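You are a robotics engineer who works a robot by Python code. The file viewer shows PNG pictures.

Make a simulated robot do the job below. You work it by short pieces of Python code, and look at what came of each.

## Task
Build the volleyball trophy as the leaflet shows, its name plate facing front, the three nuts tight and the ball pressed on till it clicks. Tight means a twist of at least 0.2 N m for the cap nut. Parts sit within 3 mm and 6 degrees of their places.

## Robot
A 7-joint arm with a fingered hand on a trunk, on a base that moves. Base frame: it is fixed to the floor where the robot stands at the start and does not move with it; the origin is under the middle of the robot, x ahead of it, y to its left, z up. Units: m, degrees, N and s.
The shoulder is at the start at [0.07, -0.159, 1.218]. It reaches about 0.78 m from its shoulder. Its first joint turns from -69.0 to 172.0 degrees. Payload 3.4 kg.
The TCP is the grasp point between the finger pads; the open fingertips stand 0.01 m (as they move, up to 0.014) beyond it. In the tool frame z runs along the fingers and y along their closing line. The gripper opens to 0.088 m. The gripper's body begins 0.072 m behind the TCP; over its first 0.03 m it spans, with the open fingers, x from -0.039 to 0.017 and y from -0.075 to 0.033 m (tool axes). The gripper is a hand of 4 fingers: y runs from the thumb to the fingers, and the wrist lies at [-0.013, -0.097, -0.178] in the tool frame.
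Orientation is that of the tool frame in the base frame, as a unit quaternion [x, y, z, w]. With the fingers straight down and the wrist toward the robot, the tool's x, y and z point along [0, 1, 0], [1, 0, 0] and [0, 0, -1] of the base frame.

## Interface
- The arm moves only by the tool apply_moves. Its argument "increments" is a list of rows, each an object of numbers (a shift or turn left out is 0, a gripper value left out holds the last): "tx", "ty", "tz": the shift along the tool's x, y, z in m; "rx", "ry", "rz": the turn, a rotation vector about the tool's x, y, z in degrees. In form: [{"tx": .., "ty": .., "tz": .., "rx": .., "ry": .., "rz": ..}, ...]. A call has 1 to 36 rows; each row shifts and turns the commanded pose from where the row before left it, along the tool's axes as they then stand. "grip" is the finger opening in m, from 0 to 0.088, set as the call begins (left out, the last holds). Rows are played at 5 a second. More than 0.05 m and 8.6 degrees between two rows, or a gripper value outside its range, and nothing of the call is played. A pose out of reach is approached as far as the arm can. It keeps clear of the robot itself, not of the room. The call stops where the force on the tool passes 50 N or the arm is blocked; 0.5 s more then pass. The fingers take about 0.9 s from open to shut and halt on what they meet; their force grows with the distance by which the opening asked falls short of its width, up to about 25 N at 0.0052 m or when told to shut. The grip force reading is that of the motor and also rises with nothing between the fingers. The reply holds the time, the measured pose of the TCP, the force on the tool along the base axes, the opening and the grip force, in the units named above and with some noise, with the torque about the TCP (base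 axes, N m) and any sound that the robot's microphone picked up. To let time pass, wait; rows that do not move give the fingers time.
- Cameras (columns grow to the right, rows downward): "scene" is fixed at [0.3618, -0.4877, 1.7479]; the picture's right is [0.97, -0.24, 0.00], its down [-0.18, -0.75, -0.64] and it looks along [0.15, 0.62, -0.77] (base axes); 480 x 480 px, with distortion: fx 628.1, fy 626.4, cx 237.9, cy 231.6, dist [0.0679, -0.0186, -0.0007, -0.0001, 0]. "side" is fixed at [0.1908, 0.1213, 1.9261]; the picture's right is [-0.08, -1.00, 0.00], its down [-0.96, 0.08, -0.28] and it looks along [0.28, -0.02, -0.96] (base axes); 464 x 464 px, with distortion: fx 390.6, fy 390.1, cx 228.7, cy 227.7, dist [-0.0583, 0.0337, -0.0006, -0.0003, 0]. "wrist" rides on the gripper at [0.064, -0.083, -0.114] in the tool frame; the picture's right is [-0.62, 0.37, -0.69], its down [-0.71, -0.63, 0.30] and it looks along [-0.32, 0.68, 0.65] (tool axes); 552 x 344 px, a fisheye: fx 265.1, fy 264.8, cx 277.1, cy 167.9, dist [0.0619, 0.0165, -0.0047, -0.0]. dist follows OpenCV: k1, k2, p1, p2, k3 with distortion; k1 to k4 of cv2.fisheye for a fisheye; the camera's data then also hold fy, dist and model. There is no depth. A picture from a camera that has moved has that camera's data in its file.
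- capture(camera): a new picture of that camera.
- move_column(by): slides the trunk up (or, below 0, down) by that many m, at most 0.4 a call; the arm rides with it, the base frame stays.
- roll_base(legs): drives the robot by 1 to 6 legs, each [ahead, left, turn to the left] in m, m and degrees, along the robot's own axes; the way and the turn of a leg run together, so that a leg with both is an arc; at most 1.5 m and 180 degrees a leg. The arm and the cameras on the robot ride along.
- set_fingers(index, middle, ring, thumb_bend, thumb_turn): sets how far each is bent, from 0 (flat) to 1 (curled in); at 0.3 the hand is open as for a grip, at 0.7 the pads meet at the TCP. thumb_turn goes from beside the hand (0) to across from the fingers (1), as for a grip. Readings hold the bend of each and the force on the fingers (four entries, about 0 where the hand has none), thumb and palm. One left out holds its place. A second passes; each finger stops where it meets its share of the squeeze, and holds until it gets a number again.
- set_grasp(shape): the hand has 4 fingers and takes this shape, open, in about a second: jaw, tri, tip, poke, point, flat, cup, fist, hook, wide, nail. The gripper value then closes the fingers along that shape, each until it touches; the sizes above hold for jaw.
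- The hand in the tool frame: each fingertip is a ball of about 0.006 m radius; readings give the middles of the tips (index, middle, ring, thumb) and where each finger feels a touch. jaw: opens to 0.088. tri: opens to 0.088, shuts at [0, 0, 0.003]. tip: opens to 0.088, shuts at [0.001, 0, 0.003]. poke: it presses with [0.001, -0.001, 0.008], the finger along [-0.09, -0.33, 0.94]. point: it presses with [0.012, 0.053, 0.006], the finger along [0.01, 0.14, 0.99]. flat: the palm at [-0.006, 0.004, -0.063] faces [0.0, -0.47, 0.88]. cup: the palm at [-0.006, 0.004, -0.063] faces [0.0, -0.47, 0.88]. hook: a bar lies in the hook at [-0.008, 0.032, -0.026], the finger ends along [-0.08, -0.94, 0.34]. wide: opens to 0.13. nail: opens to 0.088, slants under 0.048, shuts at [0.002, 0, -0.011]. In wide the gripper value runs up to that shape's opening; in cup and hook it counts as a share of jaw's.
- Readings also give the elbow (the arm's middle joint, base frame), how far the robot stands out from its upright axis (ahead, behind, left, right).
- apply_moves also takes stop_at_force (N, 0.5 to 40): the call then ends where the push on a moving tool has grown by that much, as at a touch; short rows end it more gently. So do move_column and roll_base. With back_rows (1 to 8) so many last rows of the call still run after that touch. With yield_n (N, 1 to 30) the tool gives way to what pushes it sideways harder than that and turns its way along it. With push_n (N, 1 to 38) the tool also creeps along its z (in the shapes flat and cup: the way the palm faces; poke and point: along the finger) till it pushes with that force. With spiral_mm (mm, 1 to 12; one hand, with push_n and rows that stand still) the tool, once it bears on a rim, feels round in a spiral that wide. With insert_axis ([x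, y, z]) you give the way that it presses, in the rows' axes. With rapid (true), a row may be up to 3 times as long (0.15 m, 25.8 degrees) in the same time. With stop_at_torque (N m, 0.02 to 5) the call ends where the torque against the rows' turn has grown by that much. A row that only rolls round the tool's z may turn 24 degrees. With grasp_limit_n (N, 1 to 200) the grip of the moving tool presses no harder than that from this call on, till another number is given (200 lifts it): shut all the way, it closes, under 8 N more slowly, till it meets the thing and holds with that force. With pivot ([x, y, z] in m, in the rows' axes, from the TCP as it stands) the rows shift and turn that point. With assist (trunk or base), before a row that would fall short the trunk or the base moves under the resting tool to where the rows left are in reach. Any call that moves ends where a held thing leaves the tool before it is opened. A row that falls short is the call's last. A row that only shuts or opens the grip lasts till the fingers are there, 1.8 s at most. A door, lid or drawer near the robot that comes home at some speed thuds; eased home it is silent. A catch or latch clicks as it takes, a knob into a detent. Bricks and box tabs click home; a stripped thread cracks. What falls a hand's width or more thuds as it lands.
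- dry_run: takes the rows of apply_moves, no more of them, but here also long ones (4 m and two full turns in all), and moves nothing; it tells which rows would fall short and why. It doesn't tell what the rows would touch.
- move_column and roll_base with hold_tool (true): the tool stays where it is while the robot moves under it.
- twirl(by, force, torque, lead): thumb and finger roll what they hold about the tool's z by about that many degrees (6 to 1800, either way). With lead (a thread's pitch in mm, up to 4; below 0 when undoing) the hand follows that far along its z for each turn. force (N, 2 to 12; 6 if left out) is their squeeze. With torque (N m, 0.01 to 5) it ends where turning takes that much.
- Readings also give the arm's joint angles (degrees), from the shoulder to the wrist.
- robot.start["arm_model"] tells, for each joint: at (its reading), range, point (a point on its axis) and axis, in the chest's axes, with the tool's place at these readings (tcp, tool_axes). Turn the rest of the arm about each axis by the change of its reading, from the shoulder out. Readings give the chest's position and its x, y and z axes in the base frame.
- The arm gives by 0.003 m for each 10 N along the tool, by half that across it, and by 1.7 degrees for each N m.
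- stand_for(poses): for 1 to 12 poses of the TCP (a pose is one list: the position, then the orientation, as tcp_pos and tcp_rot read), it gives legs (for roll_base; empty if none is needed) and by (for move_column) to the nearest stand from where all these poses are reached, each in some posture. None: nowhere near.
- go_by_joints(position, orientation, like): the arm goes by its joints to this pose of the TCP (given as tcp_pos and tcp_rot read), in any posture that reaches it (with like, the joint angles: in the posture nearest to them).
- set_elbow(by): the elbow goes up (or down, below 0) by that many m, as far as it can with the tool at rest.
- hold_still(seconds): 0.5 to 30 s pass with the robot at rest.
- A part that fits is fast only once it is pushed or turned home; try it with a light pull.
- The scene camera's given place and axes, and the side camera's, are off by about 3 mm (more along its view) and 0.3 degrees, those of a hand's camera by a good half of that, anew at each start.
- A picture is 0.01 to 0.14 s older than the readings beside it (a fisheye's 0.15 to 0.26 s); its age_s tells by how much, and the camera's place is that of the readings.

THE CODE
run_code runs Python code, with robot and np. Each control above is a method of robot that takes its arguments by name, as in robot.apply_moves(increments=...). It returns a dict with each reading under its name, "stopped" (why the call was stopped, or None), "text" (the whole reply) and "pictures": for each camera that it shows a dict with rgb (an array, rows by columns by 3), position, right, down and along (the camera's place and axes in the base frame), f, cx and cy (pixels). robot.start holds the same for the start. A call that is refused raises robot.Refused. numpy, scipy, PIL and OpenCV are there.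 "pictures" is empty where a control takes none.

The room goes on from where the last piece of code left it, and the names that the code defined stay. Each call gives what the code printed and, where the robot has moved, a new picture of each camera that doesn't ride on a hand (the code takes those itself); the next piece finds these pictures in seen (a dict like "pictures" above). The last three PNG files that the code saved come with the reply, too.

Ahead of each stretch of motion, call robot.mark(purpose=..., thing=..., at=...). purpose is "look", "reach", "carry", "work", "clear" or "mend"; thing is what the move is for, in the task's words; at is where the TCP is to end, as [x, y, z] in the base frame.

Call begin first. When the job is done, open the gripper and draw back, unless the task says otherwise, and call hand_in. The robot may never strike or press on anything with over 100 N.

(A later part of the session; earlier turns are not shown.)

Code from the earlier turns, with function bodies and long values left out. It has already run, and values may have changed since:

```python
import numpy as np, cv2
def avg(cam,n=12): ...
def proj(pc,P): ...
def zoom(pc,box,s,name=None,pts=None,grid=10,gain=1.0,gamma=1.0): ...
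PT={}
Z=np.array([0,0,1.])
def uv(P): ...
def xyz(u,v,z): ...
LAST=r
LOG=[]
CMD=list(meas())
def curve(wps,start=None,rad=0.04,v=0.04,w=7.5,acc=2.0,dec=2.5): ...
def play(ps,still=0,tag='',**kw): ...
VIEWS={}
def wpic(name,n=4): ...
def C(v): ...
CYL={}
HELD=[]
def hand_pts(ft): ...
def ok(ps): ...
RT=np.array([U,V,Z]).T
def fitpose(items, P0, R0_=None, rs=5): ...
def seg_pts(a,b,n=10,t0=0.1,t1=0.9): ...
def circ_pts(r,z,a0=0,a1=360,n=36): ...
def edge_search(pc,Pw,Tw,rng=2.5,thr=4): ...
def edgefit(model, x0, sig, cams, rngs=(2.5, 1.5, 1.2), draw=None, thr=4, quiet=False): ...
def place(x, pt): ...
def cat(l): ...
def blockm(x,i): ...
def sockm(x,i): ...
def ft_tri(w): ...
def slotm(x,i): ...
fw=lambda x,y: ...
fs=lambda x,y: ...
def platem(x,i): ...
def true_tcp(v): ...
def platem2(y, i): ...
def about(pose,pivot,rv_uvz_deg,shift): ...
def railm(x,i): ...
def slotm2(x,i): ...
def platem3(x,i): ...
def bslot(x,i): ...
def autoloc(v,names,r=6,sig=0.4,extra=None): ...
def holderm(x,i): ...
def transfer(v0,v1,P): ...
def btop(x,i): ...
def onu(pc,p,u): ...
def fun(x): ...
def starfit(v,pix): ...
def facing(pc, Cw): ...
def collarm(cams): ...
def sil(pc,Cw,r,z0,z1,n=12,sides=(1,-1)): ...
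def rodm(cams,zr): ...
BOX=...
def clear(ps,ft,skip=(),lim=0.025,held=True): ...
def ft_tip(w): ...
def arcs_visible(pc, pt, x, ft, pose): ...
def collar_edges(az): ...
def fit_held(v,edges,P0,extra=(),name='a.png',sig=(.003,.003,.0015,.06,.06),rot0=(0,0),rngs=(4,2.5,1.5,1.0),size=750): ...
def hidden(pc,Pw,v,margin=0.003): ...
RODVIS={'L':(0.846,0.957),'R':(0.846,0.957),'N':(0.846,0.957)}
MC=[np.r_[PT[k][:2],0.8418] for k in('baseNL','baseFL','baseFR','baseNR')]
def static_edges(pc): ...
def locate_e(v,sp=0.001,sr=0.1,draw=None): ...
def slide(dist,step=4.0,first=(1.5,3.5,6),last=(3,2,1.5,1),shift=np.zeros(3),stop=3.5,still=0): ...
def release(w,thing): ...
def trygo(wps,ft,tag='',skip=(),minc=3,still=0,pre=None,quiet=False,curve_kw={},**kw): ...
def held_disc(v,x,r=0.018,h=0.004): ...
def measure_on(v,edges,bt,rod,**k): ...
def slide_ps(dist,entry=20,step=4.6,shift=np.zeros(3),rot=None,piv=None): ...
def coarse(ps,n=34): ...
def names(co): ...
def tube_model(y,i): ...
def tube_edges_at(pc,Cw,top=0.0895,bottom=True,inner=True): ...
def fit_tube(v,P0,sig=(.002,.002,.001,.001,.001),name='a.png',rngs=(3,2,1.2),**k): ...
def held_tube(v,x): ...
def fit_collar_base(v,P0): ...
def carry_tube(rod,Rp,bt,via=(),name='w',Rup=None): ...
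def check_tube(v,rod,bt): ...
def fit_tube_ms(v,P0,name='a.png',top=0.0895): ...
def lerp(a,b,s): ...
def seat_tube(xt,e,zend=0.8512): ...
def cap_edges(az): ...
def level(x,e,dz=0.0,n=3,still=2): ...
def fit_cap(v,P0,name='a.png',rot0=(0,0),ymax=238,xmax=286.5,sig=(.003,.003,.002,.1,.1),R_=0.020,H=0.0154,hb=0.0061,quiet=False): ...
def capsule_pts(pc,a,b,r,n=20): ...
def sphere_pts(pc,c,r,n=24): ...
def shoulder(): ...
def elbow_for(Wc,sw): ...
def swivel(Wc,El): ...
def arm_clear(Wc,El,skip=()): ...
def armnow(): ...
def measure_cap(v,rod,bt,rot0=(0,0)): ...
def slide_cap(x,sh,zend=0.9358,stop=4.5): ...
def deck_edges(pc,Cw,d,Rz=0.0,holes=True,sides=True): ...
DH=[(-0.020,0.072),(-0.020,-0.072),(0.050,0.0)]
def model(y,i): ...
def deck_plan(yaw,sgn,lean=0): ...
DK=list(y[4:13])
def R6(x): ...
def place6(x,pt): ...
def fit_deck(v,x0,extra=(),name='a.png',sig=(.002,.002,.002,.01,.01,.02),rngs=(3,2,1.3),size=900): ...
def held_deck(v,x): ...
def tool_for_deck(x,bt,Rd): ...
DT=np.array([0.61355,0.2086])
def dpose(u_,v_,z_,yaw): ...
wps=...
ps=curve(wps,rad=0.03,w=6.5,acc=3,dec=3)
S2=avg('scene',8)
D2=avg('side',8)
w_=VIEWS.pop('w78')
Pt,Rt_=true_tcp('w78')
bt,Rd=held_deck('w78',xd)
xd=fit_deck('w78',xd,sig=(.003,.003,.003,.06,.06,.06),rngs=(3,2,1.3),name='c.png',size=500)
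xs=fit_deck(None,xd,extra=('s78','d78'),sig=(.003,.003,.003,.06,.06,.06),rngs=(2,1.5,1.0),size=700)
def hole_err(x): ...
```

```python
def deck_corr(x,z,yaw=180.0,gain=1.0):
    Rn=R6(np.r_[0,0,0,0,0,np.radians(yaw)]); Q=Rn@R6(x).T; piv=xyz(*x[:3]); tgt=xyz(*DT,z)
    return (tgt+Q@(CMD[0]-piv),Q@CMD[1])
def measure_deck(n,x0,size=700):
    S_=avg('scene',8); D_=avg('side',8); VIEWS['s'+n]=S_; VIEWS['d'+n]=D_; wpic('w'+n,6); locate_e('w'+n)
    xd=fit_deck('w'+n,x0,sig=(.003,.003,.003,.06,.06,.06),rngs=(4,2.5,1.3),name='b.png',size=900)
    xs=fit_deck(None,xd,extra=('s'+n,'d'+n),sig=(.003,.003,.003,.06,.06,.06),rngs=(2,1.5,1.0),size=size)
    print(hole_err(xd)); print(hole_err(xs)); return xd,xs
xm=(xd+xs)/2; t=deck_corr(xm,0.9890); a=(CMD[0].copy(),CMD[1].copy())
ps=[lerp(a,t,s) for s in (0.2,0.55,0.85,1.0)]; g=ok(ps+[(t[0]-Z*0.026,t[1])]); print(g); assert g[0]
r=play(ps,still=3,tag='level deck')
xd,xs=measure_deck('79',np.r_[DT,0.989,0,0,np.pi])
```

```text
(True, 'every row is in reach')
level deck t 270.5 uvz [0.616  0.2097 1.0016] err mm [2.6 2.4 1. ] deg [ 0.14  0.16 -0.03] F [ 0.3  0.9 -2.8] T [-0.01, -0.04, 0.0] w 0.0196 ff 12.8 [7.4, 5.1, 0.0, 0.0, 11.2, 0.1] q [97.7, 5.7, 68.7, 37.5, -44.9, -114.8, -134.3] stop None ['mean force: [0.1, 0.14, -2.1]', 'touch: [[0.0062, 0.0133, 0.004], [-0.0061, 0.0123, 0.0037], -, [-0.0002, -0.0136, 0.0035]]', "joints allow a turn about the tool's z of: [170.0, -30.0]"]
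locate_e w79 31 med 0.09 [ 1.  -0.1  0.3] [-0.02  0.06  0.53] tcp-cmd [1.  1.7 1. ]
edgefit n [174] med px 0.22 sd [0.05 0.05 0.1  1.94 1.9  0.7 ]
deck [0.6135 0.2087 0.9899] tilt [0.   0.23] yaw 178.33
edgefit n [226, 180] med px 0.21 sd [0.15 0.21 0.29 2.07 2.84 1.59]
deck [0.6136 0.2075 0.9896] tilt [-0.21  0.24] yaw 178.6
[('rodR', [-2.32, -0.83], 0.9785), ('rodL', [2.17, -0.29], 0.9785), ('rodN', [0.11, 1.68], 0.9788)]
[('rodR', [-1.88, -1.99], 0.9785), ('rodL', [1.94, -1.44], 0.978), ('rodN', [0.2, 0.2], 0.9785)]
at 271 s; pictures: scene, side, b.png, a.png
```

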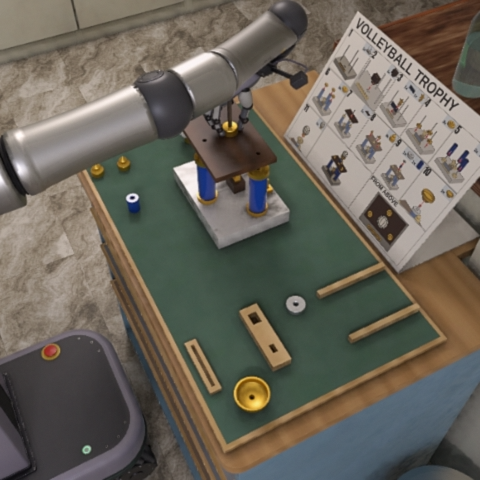

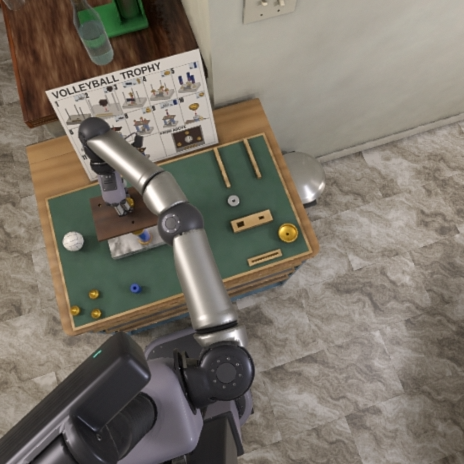

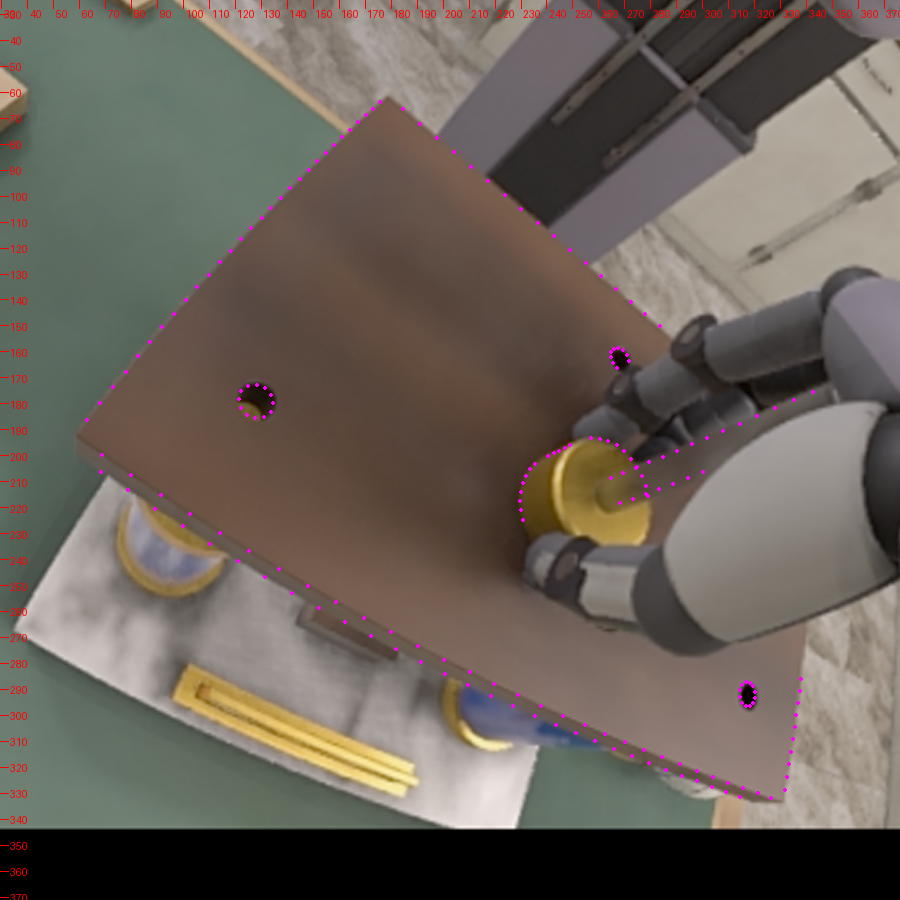

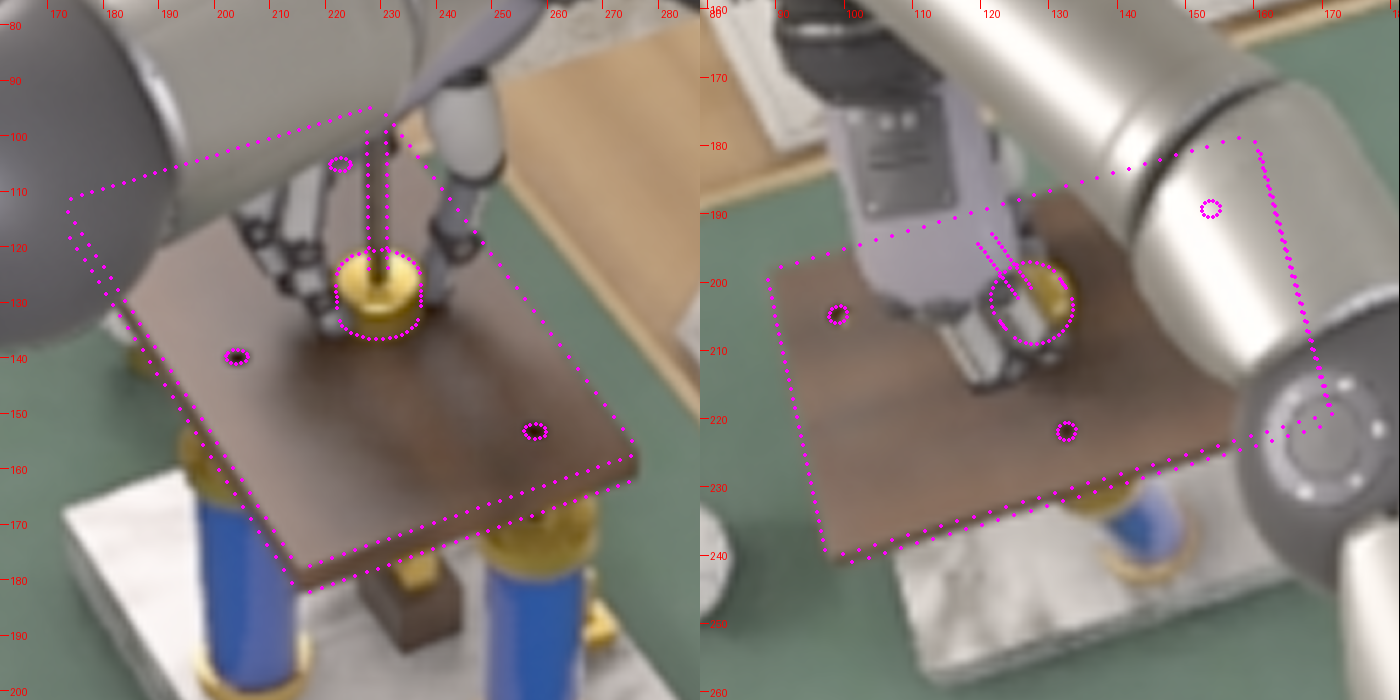

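```python
def static_model(pc):
    E=[]
    for i in range(4): E.append(seg_pts(MC[i],MC[(i+1)%4],30,0.03,0.97))
    for k_ in 'LRN':
        c=np.r_[PT['rod'+k_][:2],0]; az=facing(pc,c+Z*0.95)
        for p,t_ in (circ_pts(0.020,0.9525,0,360,36),circ_pts(0.020,0.9432,az-80,az+80,14),circ_pts(0.020,0.842,az-80,az+80,14),sil(pc,c+Z*0.9,0.0169,0.86,0.93,16)):
            E.append((p@RT.T+c,t_@RT.T))
    return cat(E)
def occl(pc,Pw,x):
    # hidden by the deck or by columns
    R=R6(x); o=R.T@(pc['position']-xyz(*x[:3])); q=(Pw-xyz(*x[:3]))@R; h=np.zeros(len(Pw),bool)
    for zz in (0,-DK[4]):
        s=(zz-o[2])/(q[:,2]-o[2]); w=o+(q-o)*s[:,None]
        h|=(s>0)&(s<1)&(w[:,0]>DK[0]-0.003)&(w[:,0]<DK[1]+0.003)&(w[:,1]>DK[2]-0.003)&(w[:,1]<DK[3]+0.003)
    for s in np.linspace(0.004,0.25,60):
        d=pc['position']-Pw; w=Pw+d/np.linalg.norm(d,axis=1)[:,None]*s
        for k_ in 'LRN':
            rr=np.linalg.norm(w[:,:2]-PT['rod'+k_][:2],axis=1); h|=((rr<0.016)&(w[:,2]<0.943))|((rr<0.019)&(w[:,2]>0.944)&(w[:,2]<0.952))
    return h
for n_,nm in (('s79','a.png'),('d79','b.png'),('w79','c.png')):
    pc=C(n_); Pw,Tw=static_model(pc); p=proj(pc,Pw); kp=~occl(pc,Pw,xs)&(p[:,0]>3)&(p[:,1]>3)&(p[:,0]<pc['rgb'].shape[1]-4)&(p[:,1]<pc['rgb'].shape[0]-4); Pw=Pw[kp]; Tw=Tw[kp]
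    y_,sd=edgefit(lambda y,i:(Pw+xyz(y[0],y[1],0),Tw),[0,0],[.002,.002],[pc],rngs=(1.5,1.0),draw=(nm,700)); print(n_,np.round(y_*1000,2))
```

```text
edgefit n [173] med px 0.24 sd [0.1  0.18]
s79 [-0.29 -0.49]
edgefit n [79] med px 0.22 sd [0.19 0.28]
d79 [-0.28  0.15]
edgefit n [77] med px 0.17 sd [0.06 0.09]
w79 [-0.02 -0.06]
at 271 s; pictures: a.png, b.png, c.png
```

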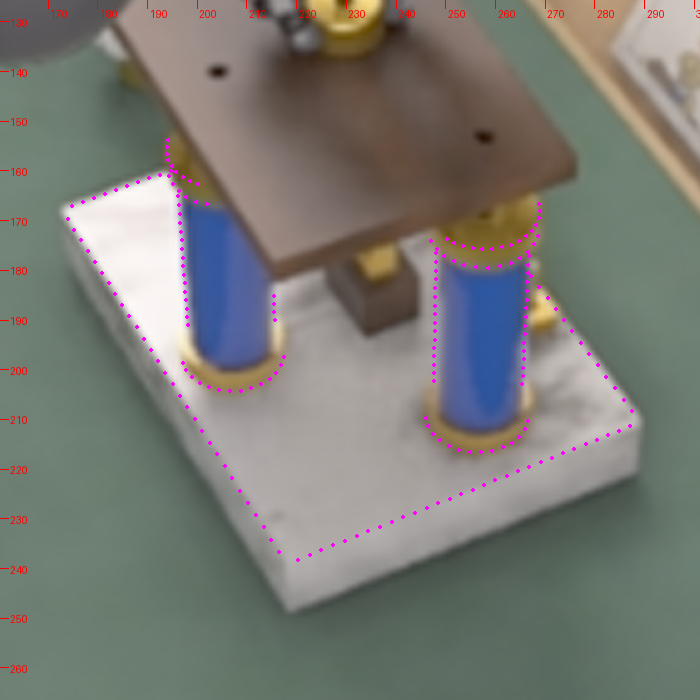

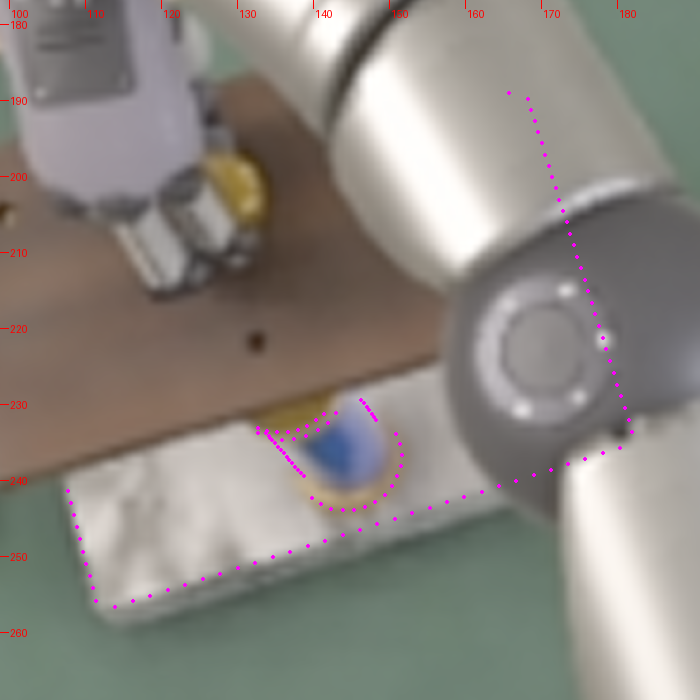

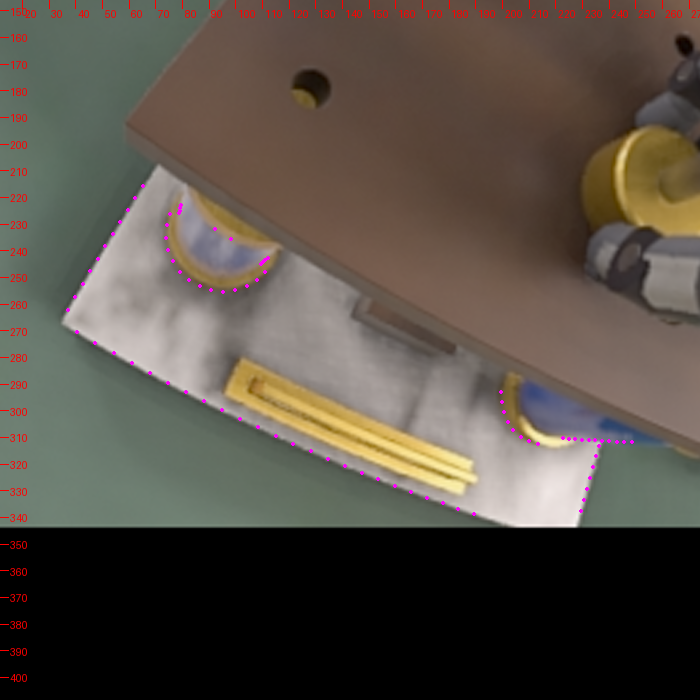

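```python
xm=(xd+xs)/2; xm[:2]=[0.6137,0.2083]
t=deck_corr(xm,0.9885,yaw=180.1); a=(CMD[0].copy(),CMD[1].copy())
ps=[lerp(a,t,s) for s in (0.3,0.7,1.0)]; g=ok(ps+[(t[0]-Z*0.026,t[1])]); print(g); assert g[0]
r=play(ps,still=4,tag='turn deck')
xd,xs=measure_deck('80',np.r_[DT,0.9885,0,0,np.pi])
```

```text
(True, 'every row is in reach')
turn deck t 272.2 uvz [0.6144 0.2091 0.999 ] err mm [ 1.2  1.5 -0.4] deg [-0.2  -0.01 -0.36] F [ 0.1 -0.1 -0.9] T [0.01, -0.02, -0.03] w 0.0201 ff 11.4 [7.3, 5.2, 0.0, 0.1, 11.7, 0.1] q [97.8, 5.6, 68.4, 38.2, -45.4, -114.6, -135.4] stop None ['mean force: [-0.09, 0.01, -1.94]', 'touch: [[0.0069, 0.0122, 0.0029], [-0.0061, 0.0124, 0.0029], -, [-0.0005, -0.0143, 0.0035]]', "joints allow a turn about the tool's z of: [170.0, -30.0]"]
locate_e w80 30 med 0.09 [-0.1 -0.1  1.1] [-0.02  0.53  0.23] tcp-cmd [1.  0.4 0.1]
edgefit n [168] med px 0.23 sd [0.05 0.05 0.1  1.88 2.1  0.73]
deck [0.6134 0.2079 0.988 ] tilt [-0.68  0.62] yaw 181.66
edgefit n [229, 184] med px 0.19 sd [0.13 0.17 0.24 1.83 2.36 1.49]
deck [0.6137 0.2082 0.9874] tilt [-1.74  0.07] yaw 181.8
[('rodR', [1.66, -0.64], 0.9774), ('rodL', [-2.24, -0.11], 0.9757), ('rodN', [-0.11, -2.21], 0.9773)]
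[('rodR', [2.24, -0.49], 0.9782), ('rodL', [-2.0, -0.03], 0.9739), ('rodN', [0.31, -2.26], 0.9762)]
at 272 s; pictures: scene, side, b.png, a.png
```

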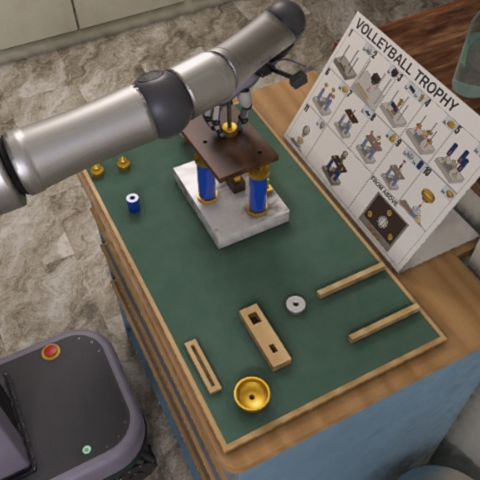

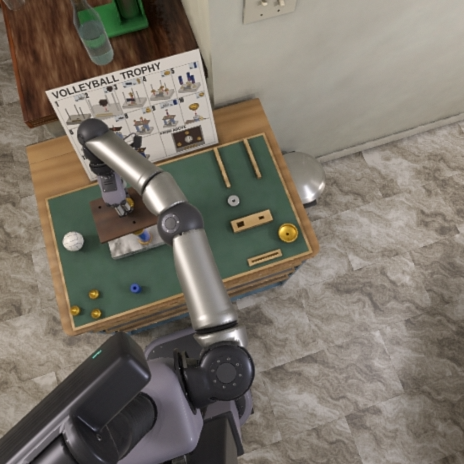

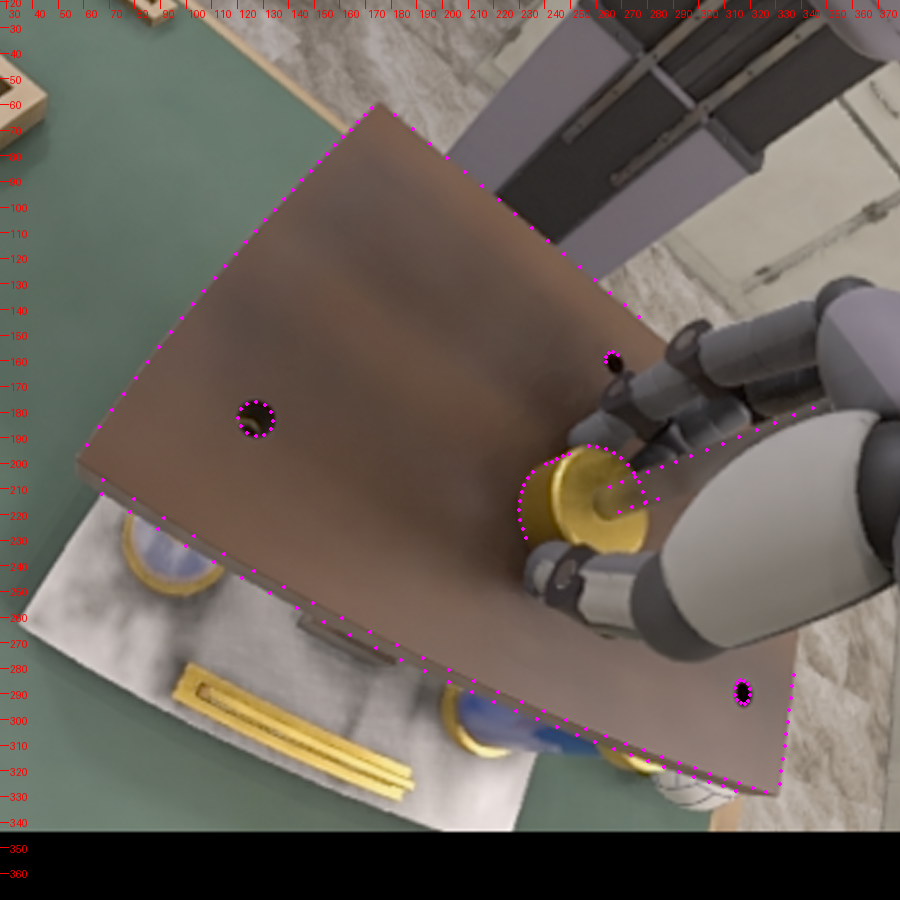

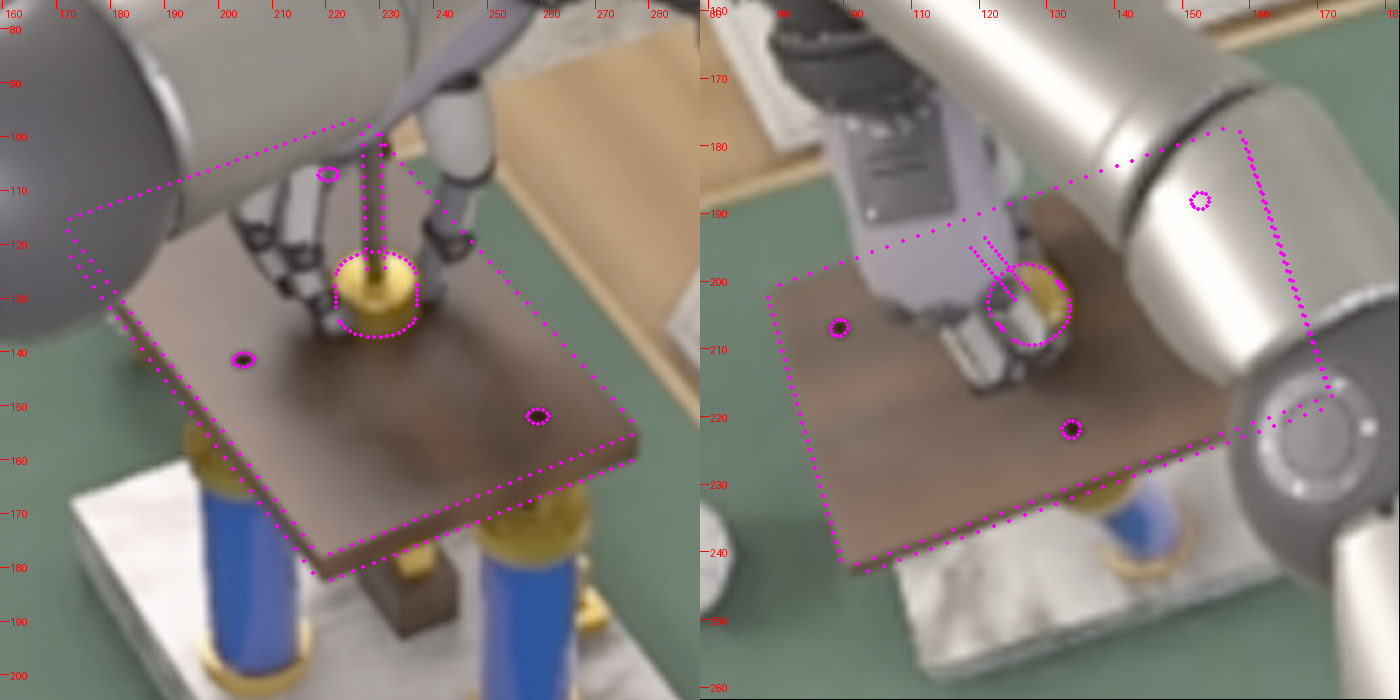

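```python
def quick_deck(x0,n=4):
    VIEWS['sq']=avg('scene',n); VIEWS['dq']=avg('side',n)
    return fit_deck(None,x0,extra=('sq','dq'),sig=(.003,.003,.003,.06,.06,.06),rngs=(2.5,1.5,1.0),size=500,name='c.png')
xq=quick_deck(xs)
for i in range(3):
    r=robot.hold_still(seconds=0.5); LAST=r; LOG.append(r); print(r['time'],r['mean force'],r['fingertips'],r['finger forces'])
    xq=quick_deck(xq); print(hole_err(xq))
```

```text
edgefit n [233, 191] med px 0.18 sd [0.12 0.15 0.22 1.65 2.44 1.49]
deck [0.6136 0.208  0.9875] tilt [-1.74  0.1 ] yaw 181.81
272.7 [0.11, -0.65, -1.84] [[0.0083, 0.0145, 0.0034], [-0.0067, 0.0162, 0.0028], [-0.0212, -0.0036, -0.0551], [-0.0002, -0.0188, 0.0018]] [7.2, 5.2, 0.0, 0.1, 11.8, 0.0]
edgefit n [229, 196] med px 0.18 sd [0.13 0.16 0.23 1.85 2.39 1.5 ]
deck [0.6136 0.2081 0.9874] tilt [-1.61  0.17] yaw 181.85
[('rodR', [2.2, -0.49], 0.9781), ('rodL', [-2.16, -0.03], 0.9741), ('rodN', [0.2, -2.32], 0.9763)]
273.2 [0.23, -0.33, -2.07] [[0.0083, 0.0145, 0.0034], [-0.0067, 0.0162, 0.0028], [-0.0212, -0.0036, -0.0551], [-0.0002, -0.0188, 0.0018]] [7.2, 5.3, 0.0, 0.0, 11.7, 0.0]
edgefit n [229, 186] med px 0.18 sd [0.14 0.18 0.26 1.92 2.43 1.46]
deck [0.6137 0.2081 0.9872] tilt [-1.78  0.04] yaw 181.79
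[('rodR', [2.26, -0.52], 0.9782), ('rodL', [-1.93, -0.06], 0.9737), ('rodN', [0.34, -2.27], 0.976)]
273.7 [-0.39, -0.05, -1.7] [[0.0083, 0.0145, 0.0034], [-0.0067, 0.0162, 0.0028], [-0.0212, -0.0036, -0.0551], [-0.0002, -0.0188, 0.0018]] [7.2, 5.2, 0.1, 0.0, 11.7, 0.0]
edgefit n [227, 192] med px 0.18 sd [0.13 0.17 0.24 1.69 2.34 1.46]
deck [0.6137 0.2084 0.9872] tilt [-1.62  0.05] yaw 181.85
[('rodR', [2.34, -0.22], 0.9779), ('rodL', [-2.02, 0.25], 0.9739), ('rodN', [0.34, -2.05], 0.976)]
at 274 s; pictures: scene, side, c.png
```

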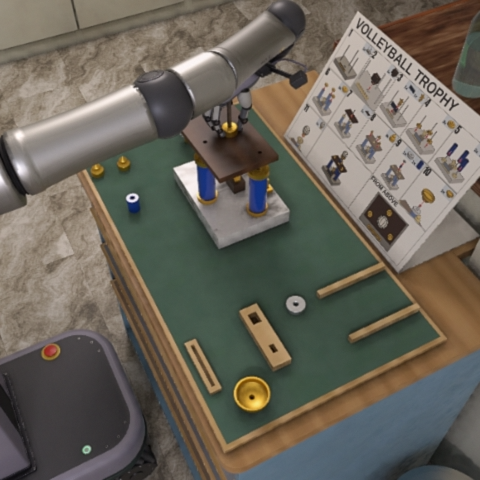

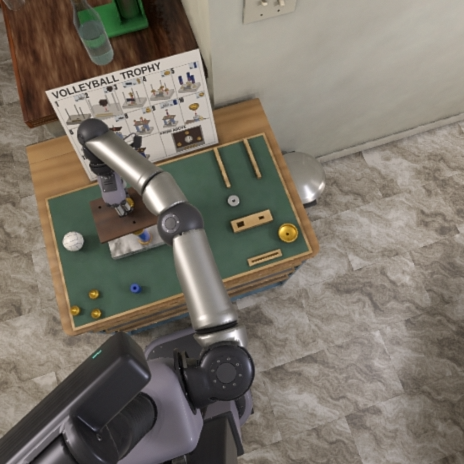

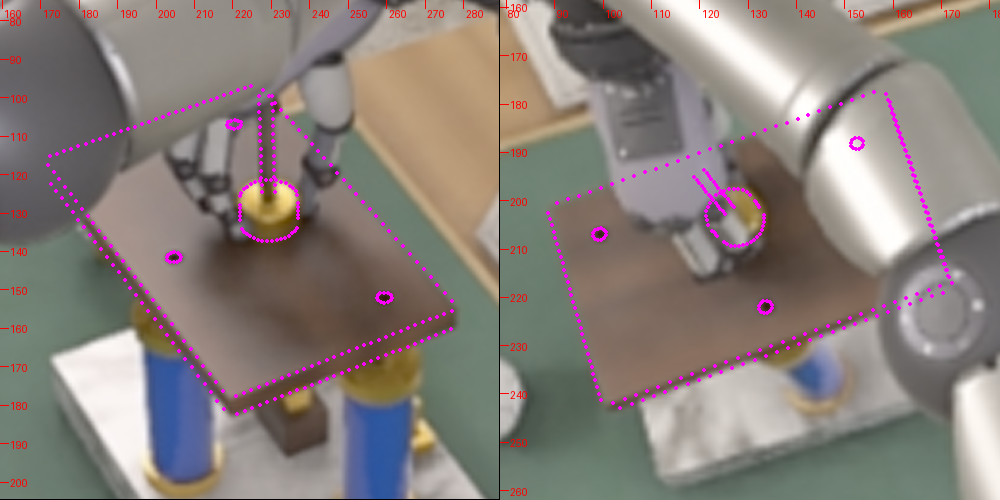

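```python
xm=xq.copy(); xm[0]+=0.0001; xm[1]+=0.0001; xm[3]=np.radians(-1.3); xm[4]=0; xm[5]=np.radians(181.8)
t=deck_corr(xm,0.9883,yaw=180.1); a=(CMD[0].copy(),CMD[1].copy())
ps=[lerp(a,t,s) for s in (0.25,0.5,0.75,1.0)]; g=ok(ps+[(t[0]-Z*0.026,t[1])]); print(g); assert g[0]
r=play(ps,still=4,tag='turn deck'); print(r['fingertips'])
xd,xs=measure_deck('81',np.r_[DT,0.9883,0,0,np.pi])
```

```text
(True, 'every row is in reach')
turn deck t 275.7 uvz [0.6133 0.208  1.0023] err mm [0.4 0.6 1.9] deg [ 0.13 -0.03 -0.14] F [-0.2 -0.1 -2. ] T [0.01, -0.04, 0.02] w 0.0202 ff 11.8 [7.4, 4.5, 0.1, 0.1, 11.2, 0.1] q [98.1, 7.4, 69.0, 40.1, -44.2, -113.1, -134.0] stop None ['mean force: [-0.28, -0.15, -1.97]', 'touch: [[0.0072, 0.0114, 0.0036], [-0.0058, 0.0118, 0.0021], -, [0.0009, -0.0137, 0.0025]]', "joints allow a turn about the tool's z of: [170.0, -30.0]"]
[[0.0081, 0.0166, 0.0032], [-0.0067, 0.0162, 0.0028], [-0.0212, -0.0036, -0.0551], [0.0013, -0.0188, 0.0034]]
locate_e w81 32 med 0.07 [ 1.2 -0.1  0.7] [-0.02  0.07  0.55] tcp-cmd [0.8 1.6 0.8]
edgefit n [174] med px 0.25 sd [0.05 0.05 0.1  2.16 2.14 0.71]
deck [0.6129 0.2086 0.9896] tilt [-0.03  0.39] yaw 178.77
edgefit n [219, 179] med px 0.19 sd [0.12 0.17 0.23 1.77 2.71 1.49]
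deck [0.6133 0.2078 0.9886] tilt [-0.33  0.28] yaw 179.01
[('rodR', [-2.45, -0.85], 0.9782), ('rodL', [0.94, -0.28], 0.9781), ('rodN', [-0.59, 1.13], 0.9786)]
[('rodR', [-1.67, -1.62], 0.9776), ('rodL', [1.12, -1.05], 0.9767), ('rodN', [-0.11, 0.07], 0.9775)]
at 276 s; pictures: scene, side, b.png, a.png
```

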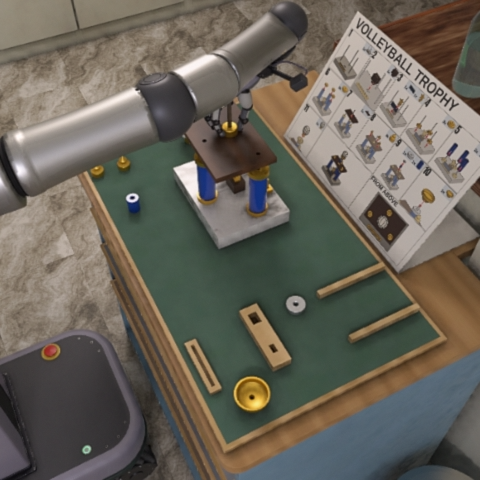

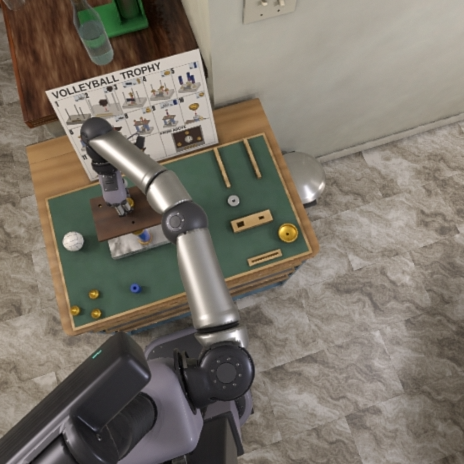

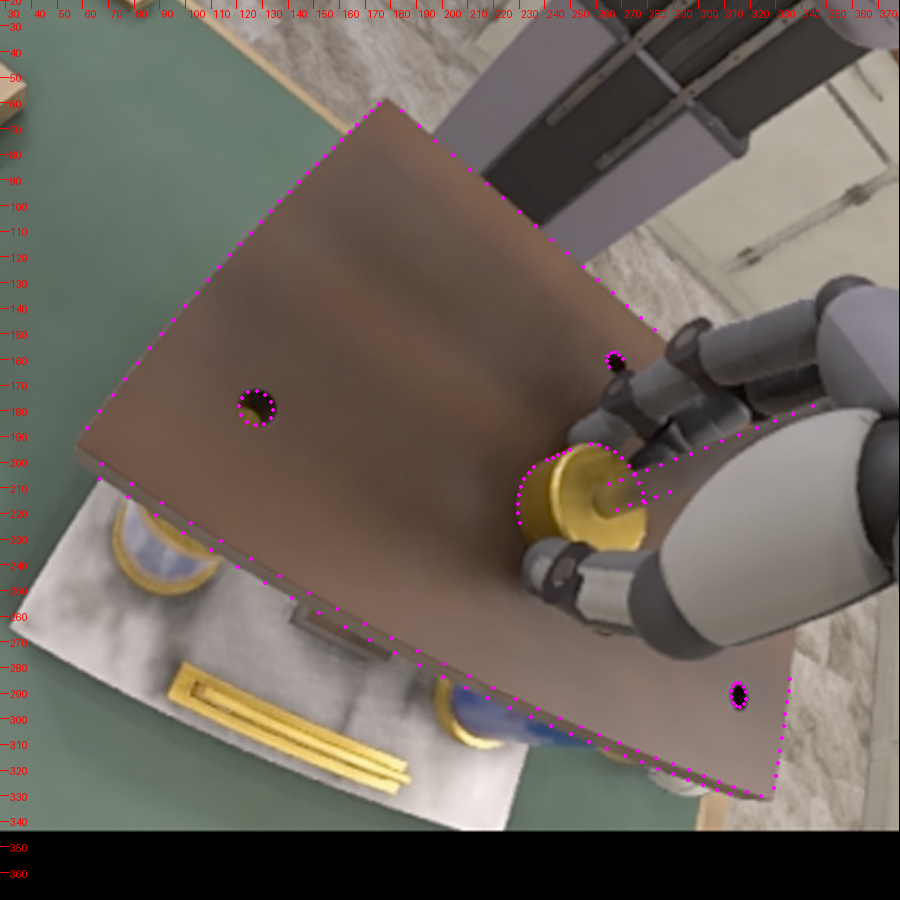

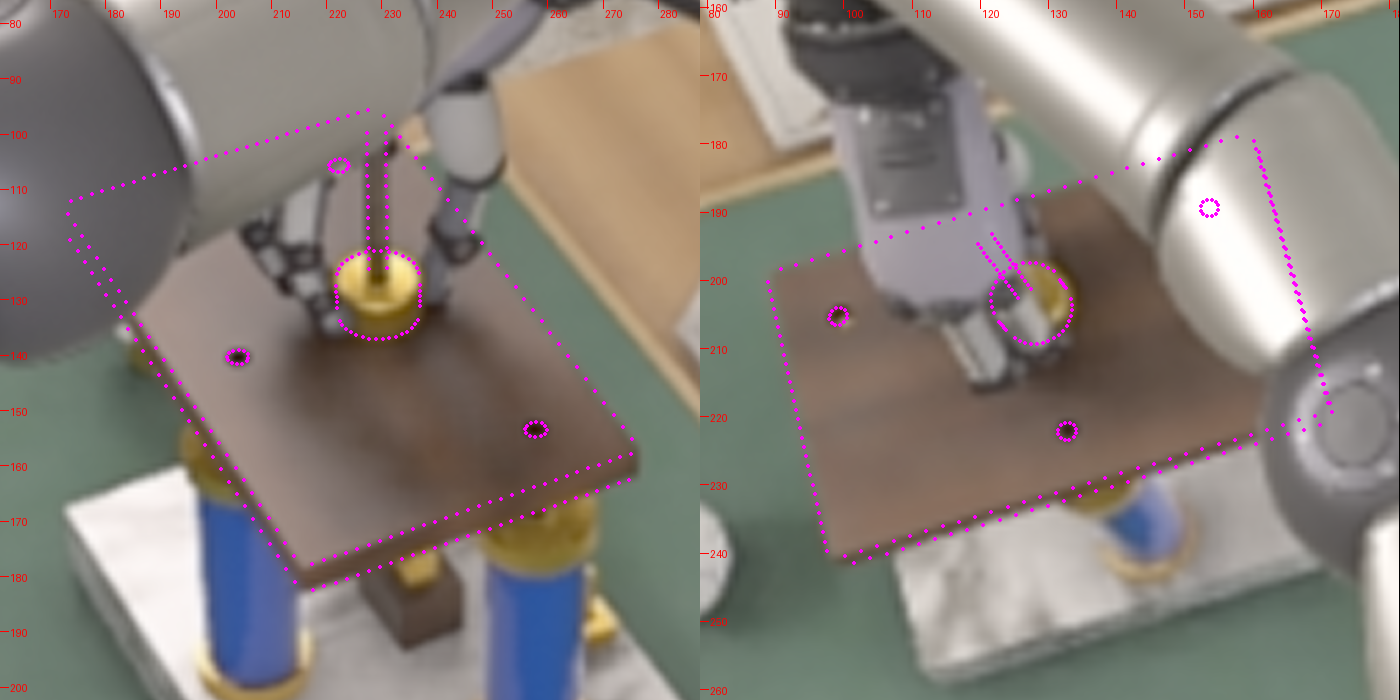

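```python
xm=(xd+xs)/2
t=about(CMD,xyz(*xm[:3]),[0,0,0.7],xyz(0.0004,0.0003,0)); a=(CMD[0].copy(),CMD[1].copy())
ps=[lerp(a,t,0.5),t]+[(t[0]-Z*z/1000,t[1]) for z in (0.7,1.5,2.5,3.5,4.5,5.5,6.5,8,9.5,11)]
g=ok(ps); print(g); assert g[0]
r=play(ps,still=2,tag='lower deck',stop_at_force=3.5); print(r['fingertips'])
xd,xs=measure_deck('82',np.r_[DT,CMD[0][2]-0.0115,0,0,np.pi])
```

```text
(True, 'every row is in reach')
lower deck t 278.8 uvz [0.6129 0.2089 0.9896] err mm [-0.4  1.2  0.2] deg [ 0.08  0.07 -0.03] F [ 0.4  1.1 -2.3] T [0.0, -0.01, -0.01] w 0.0202 ff 12.2 [7.0, 5.0, 0.0, 0.1, 11.6, 0.0] q [97.2, 7.3, 68.4, 40.5, -44.7, -112.2, -135.2] stop None ['mean force: [-0.31, 0.7, -1.8]', 'touch: [[0.0069, 0.0122, 0.003], [-0.0061, 0.0121, 0.0016], -, [0.0007, -0.0143, 0.0028]]', "joints allow a turn about the tool's z of: [170.0, -30.0]"]
[[0.0081, 0.0166, 0.0032], [-0.0067, 0.0162, 0.0028], [-0.0212, -0.0036, -0.0551], [0.0013, -0.0188, 0.0034]]
locate_e w82 29 med 0.1 [0.5 0.1 0.7] [-0.04  0.11  0.26] tcp-cmd [-0.1  0.9  0.5]
edgefit n [168] med px 0.23 sd [0.05 0.05 0.1  1.97 2.1  0.68]
deck [0.6124 0.2086 0.9785] tilt [0.54 0.15] yaw 179.85
edgefit n [218, 177] med px 0.21 sd [0.16 0.21 0.31 2.31 2.92 1.67]
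deck [0.6133 0.2089 0.9761] tilt [-0.16 -0.3 ] yaw 179.78
[('rodR', [-1.46, -0.36], 0.9664), ('rodL', [-0.8, 0.23], 0.9678), ('rodN', [-0.98, 0.31], 0.9673)]
[('rodR', [-0.6, -0.25], 0.9651), ('rodL', [0.24, 0.34], 0.9648), ('rodN', [-0.03, 0.51], 0.9646)]
at 279 s; pictures: scene, side, b.png, a.png
```

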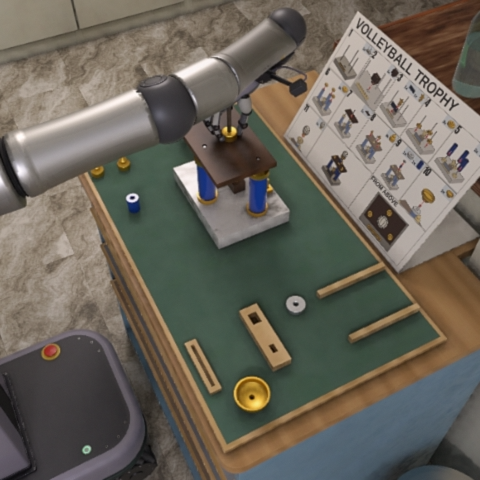

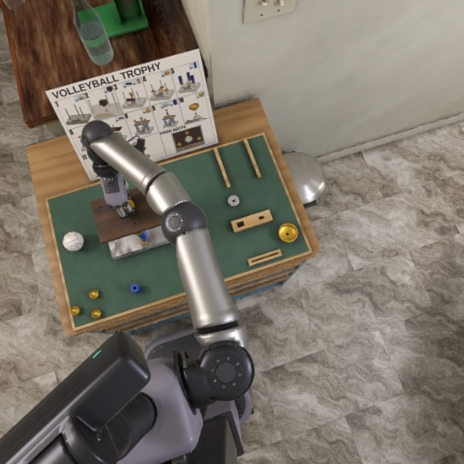

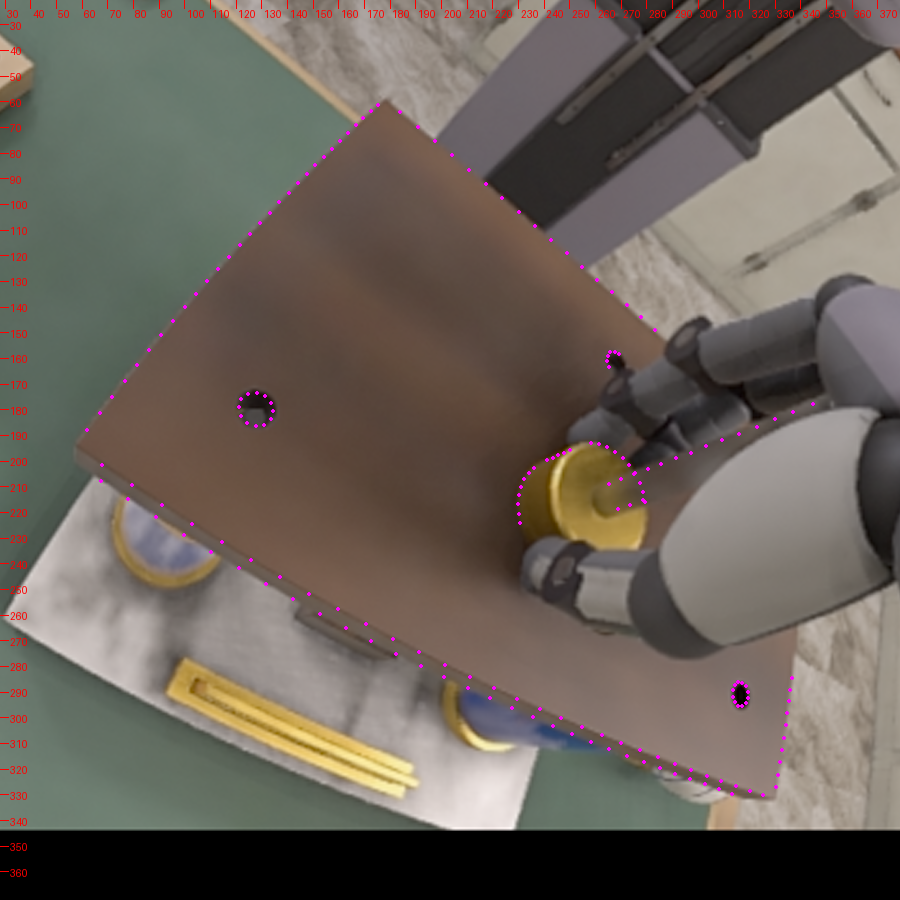

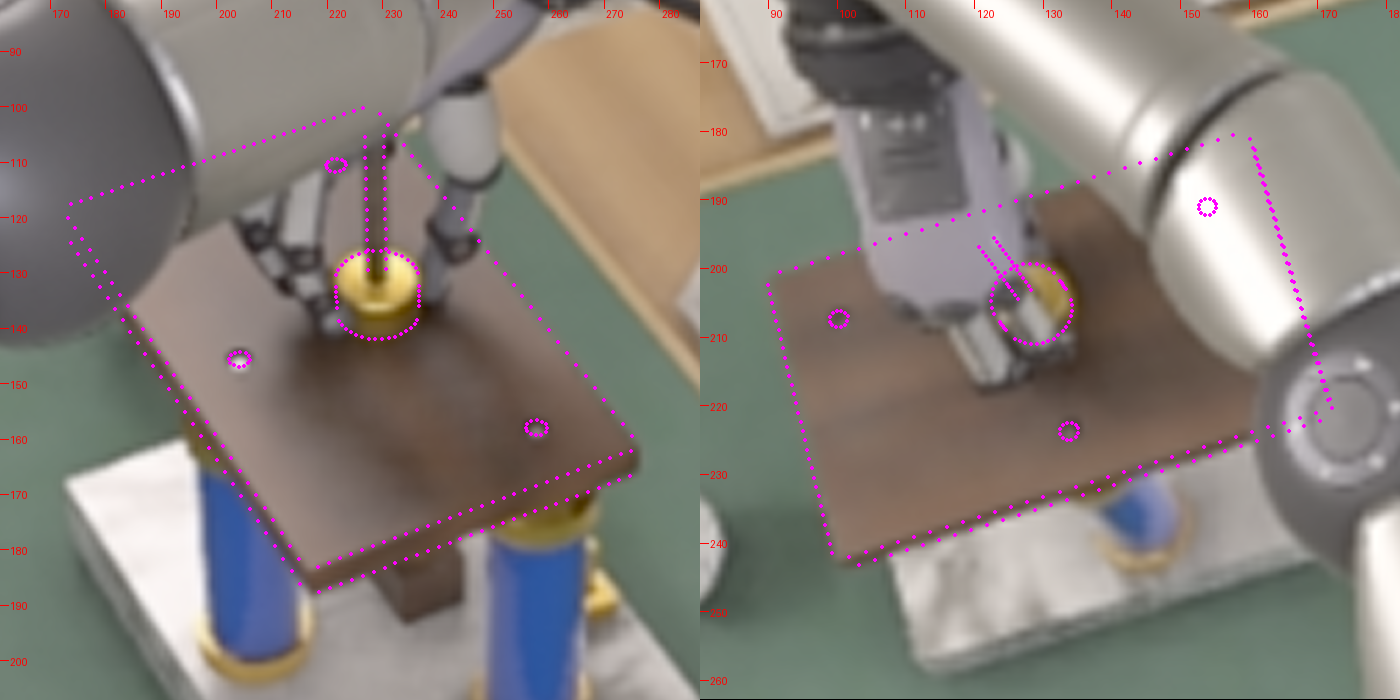

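```python
ps=[(CMD[0]+xyz(0.0002,-0.0004,0)-Z*z/1000,CMD[1]) for z in (1.5,4,6.5,9,11,12.5,13.5,14.3,15)]
g=ok(ps); print(g); assert g[0]
r=play(ps,still=2,tag='seat deck',stop_at_force=4.5); print(r['fingertips'])
xd,xs=measure_deck('83',np.r_[DT,0.964,0,0,np.pi])
```

```text
(True, 'every row is in reach')
seat deck t 280.1 uvz [0.6146 0.2088 0.9875] err mm [ 1.1  1.5 13.1] deg [-0.02  0.01 -0.03] F [ 0.5  1.  -0.4] T [0.02, -0.01, 0.01] w 0.0202 ff 11.9 [7.6, 5.3, 0.0, 0.1, 12.1, 0.1] q [96.9, 6.9, 68.1, 39.7, -44.7, -112.1, -135.6] stop stopped in row 4: the force on the tool changed by as much as was asked; the commanded pose now lies on the row's line, as far along as the tool got ['touch: [[0.0071, 0.0116, 0.0029], [-0.0059, 0.0118, 0.0017], -, [0.0012, -0.014, 0.0031]]', "joints allow a turn about the tool's z of: [160.0, -30.0]", "stopped in row 4: the force on the tool changed by as much as was asked; the commanded pose now lies on the row's line, as far along as the tool got"]
[[0.0081, 0.0166, 0.0032], [-0.0065, 0.016, 0.0018], [-0.0212, -0.0036, -0.0551], [0.0009, -0.018, 0.002]]
locate_e w83 30 med 0.09 [ 0.2 -0.1  0.7] [-0.31  0.05  0.05] tcp-cmd [-2.1 -0.4 -1.1]
edgefit n [100] med px 0.17 sd [0.09 0.06 0.22 3.26 5.   1.02]
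deck [0.6127 0.2073 0.9637] tilt [-2.74 -4.39] yaw 180.51
edgefit n [140, 201] med px 0.32 sd [0.17 0.2  0.32 2.36 3.63 2.08]
deck [0.6189 0.2137 0.9574] tilt [-3.15 -7.27] yaw 178.71
[('rodR', [0.31, -1.92], 0.9575), ('rodL', [-0.4, -1.5], 0.9505), ('rodN', [0.31, -2.26], 0.9486)]
[('rodR', [4.6, 3.79], 0.9525), ('rodL', [8.62, 4.15], 0.945), ('rodN', [7.34, 5.5], 0.9399)]
at 280 s; pictures: scene, side, b.png, a.png
```

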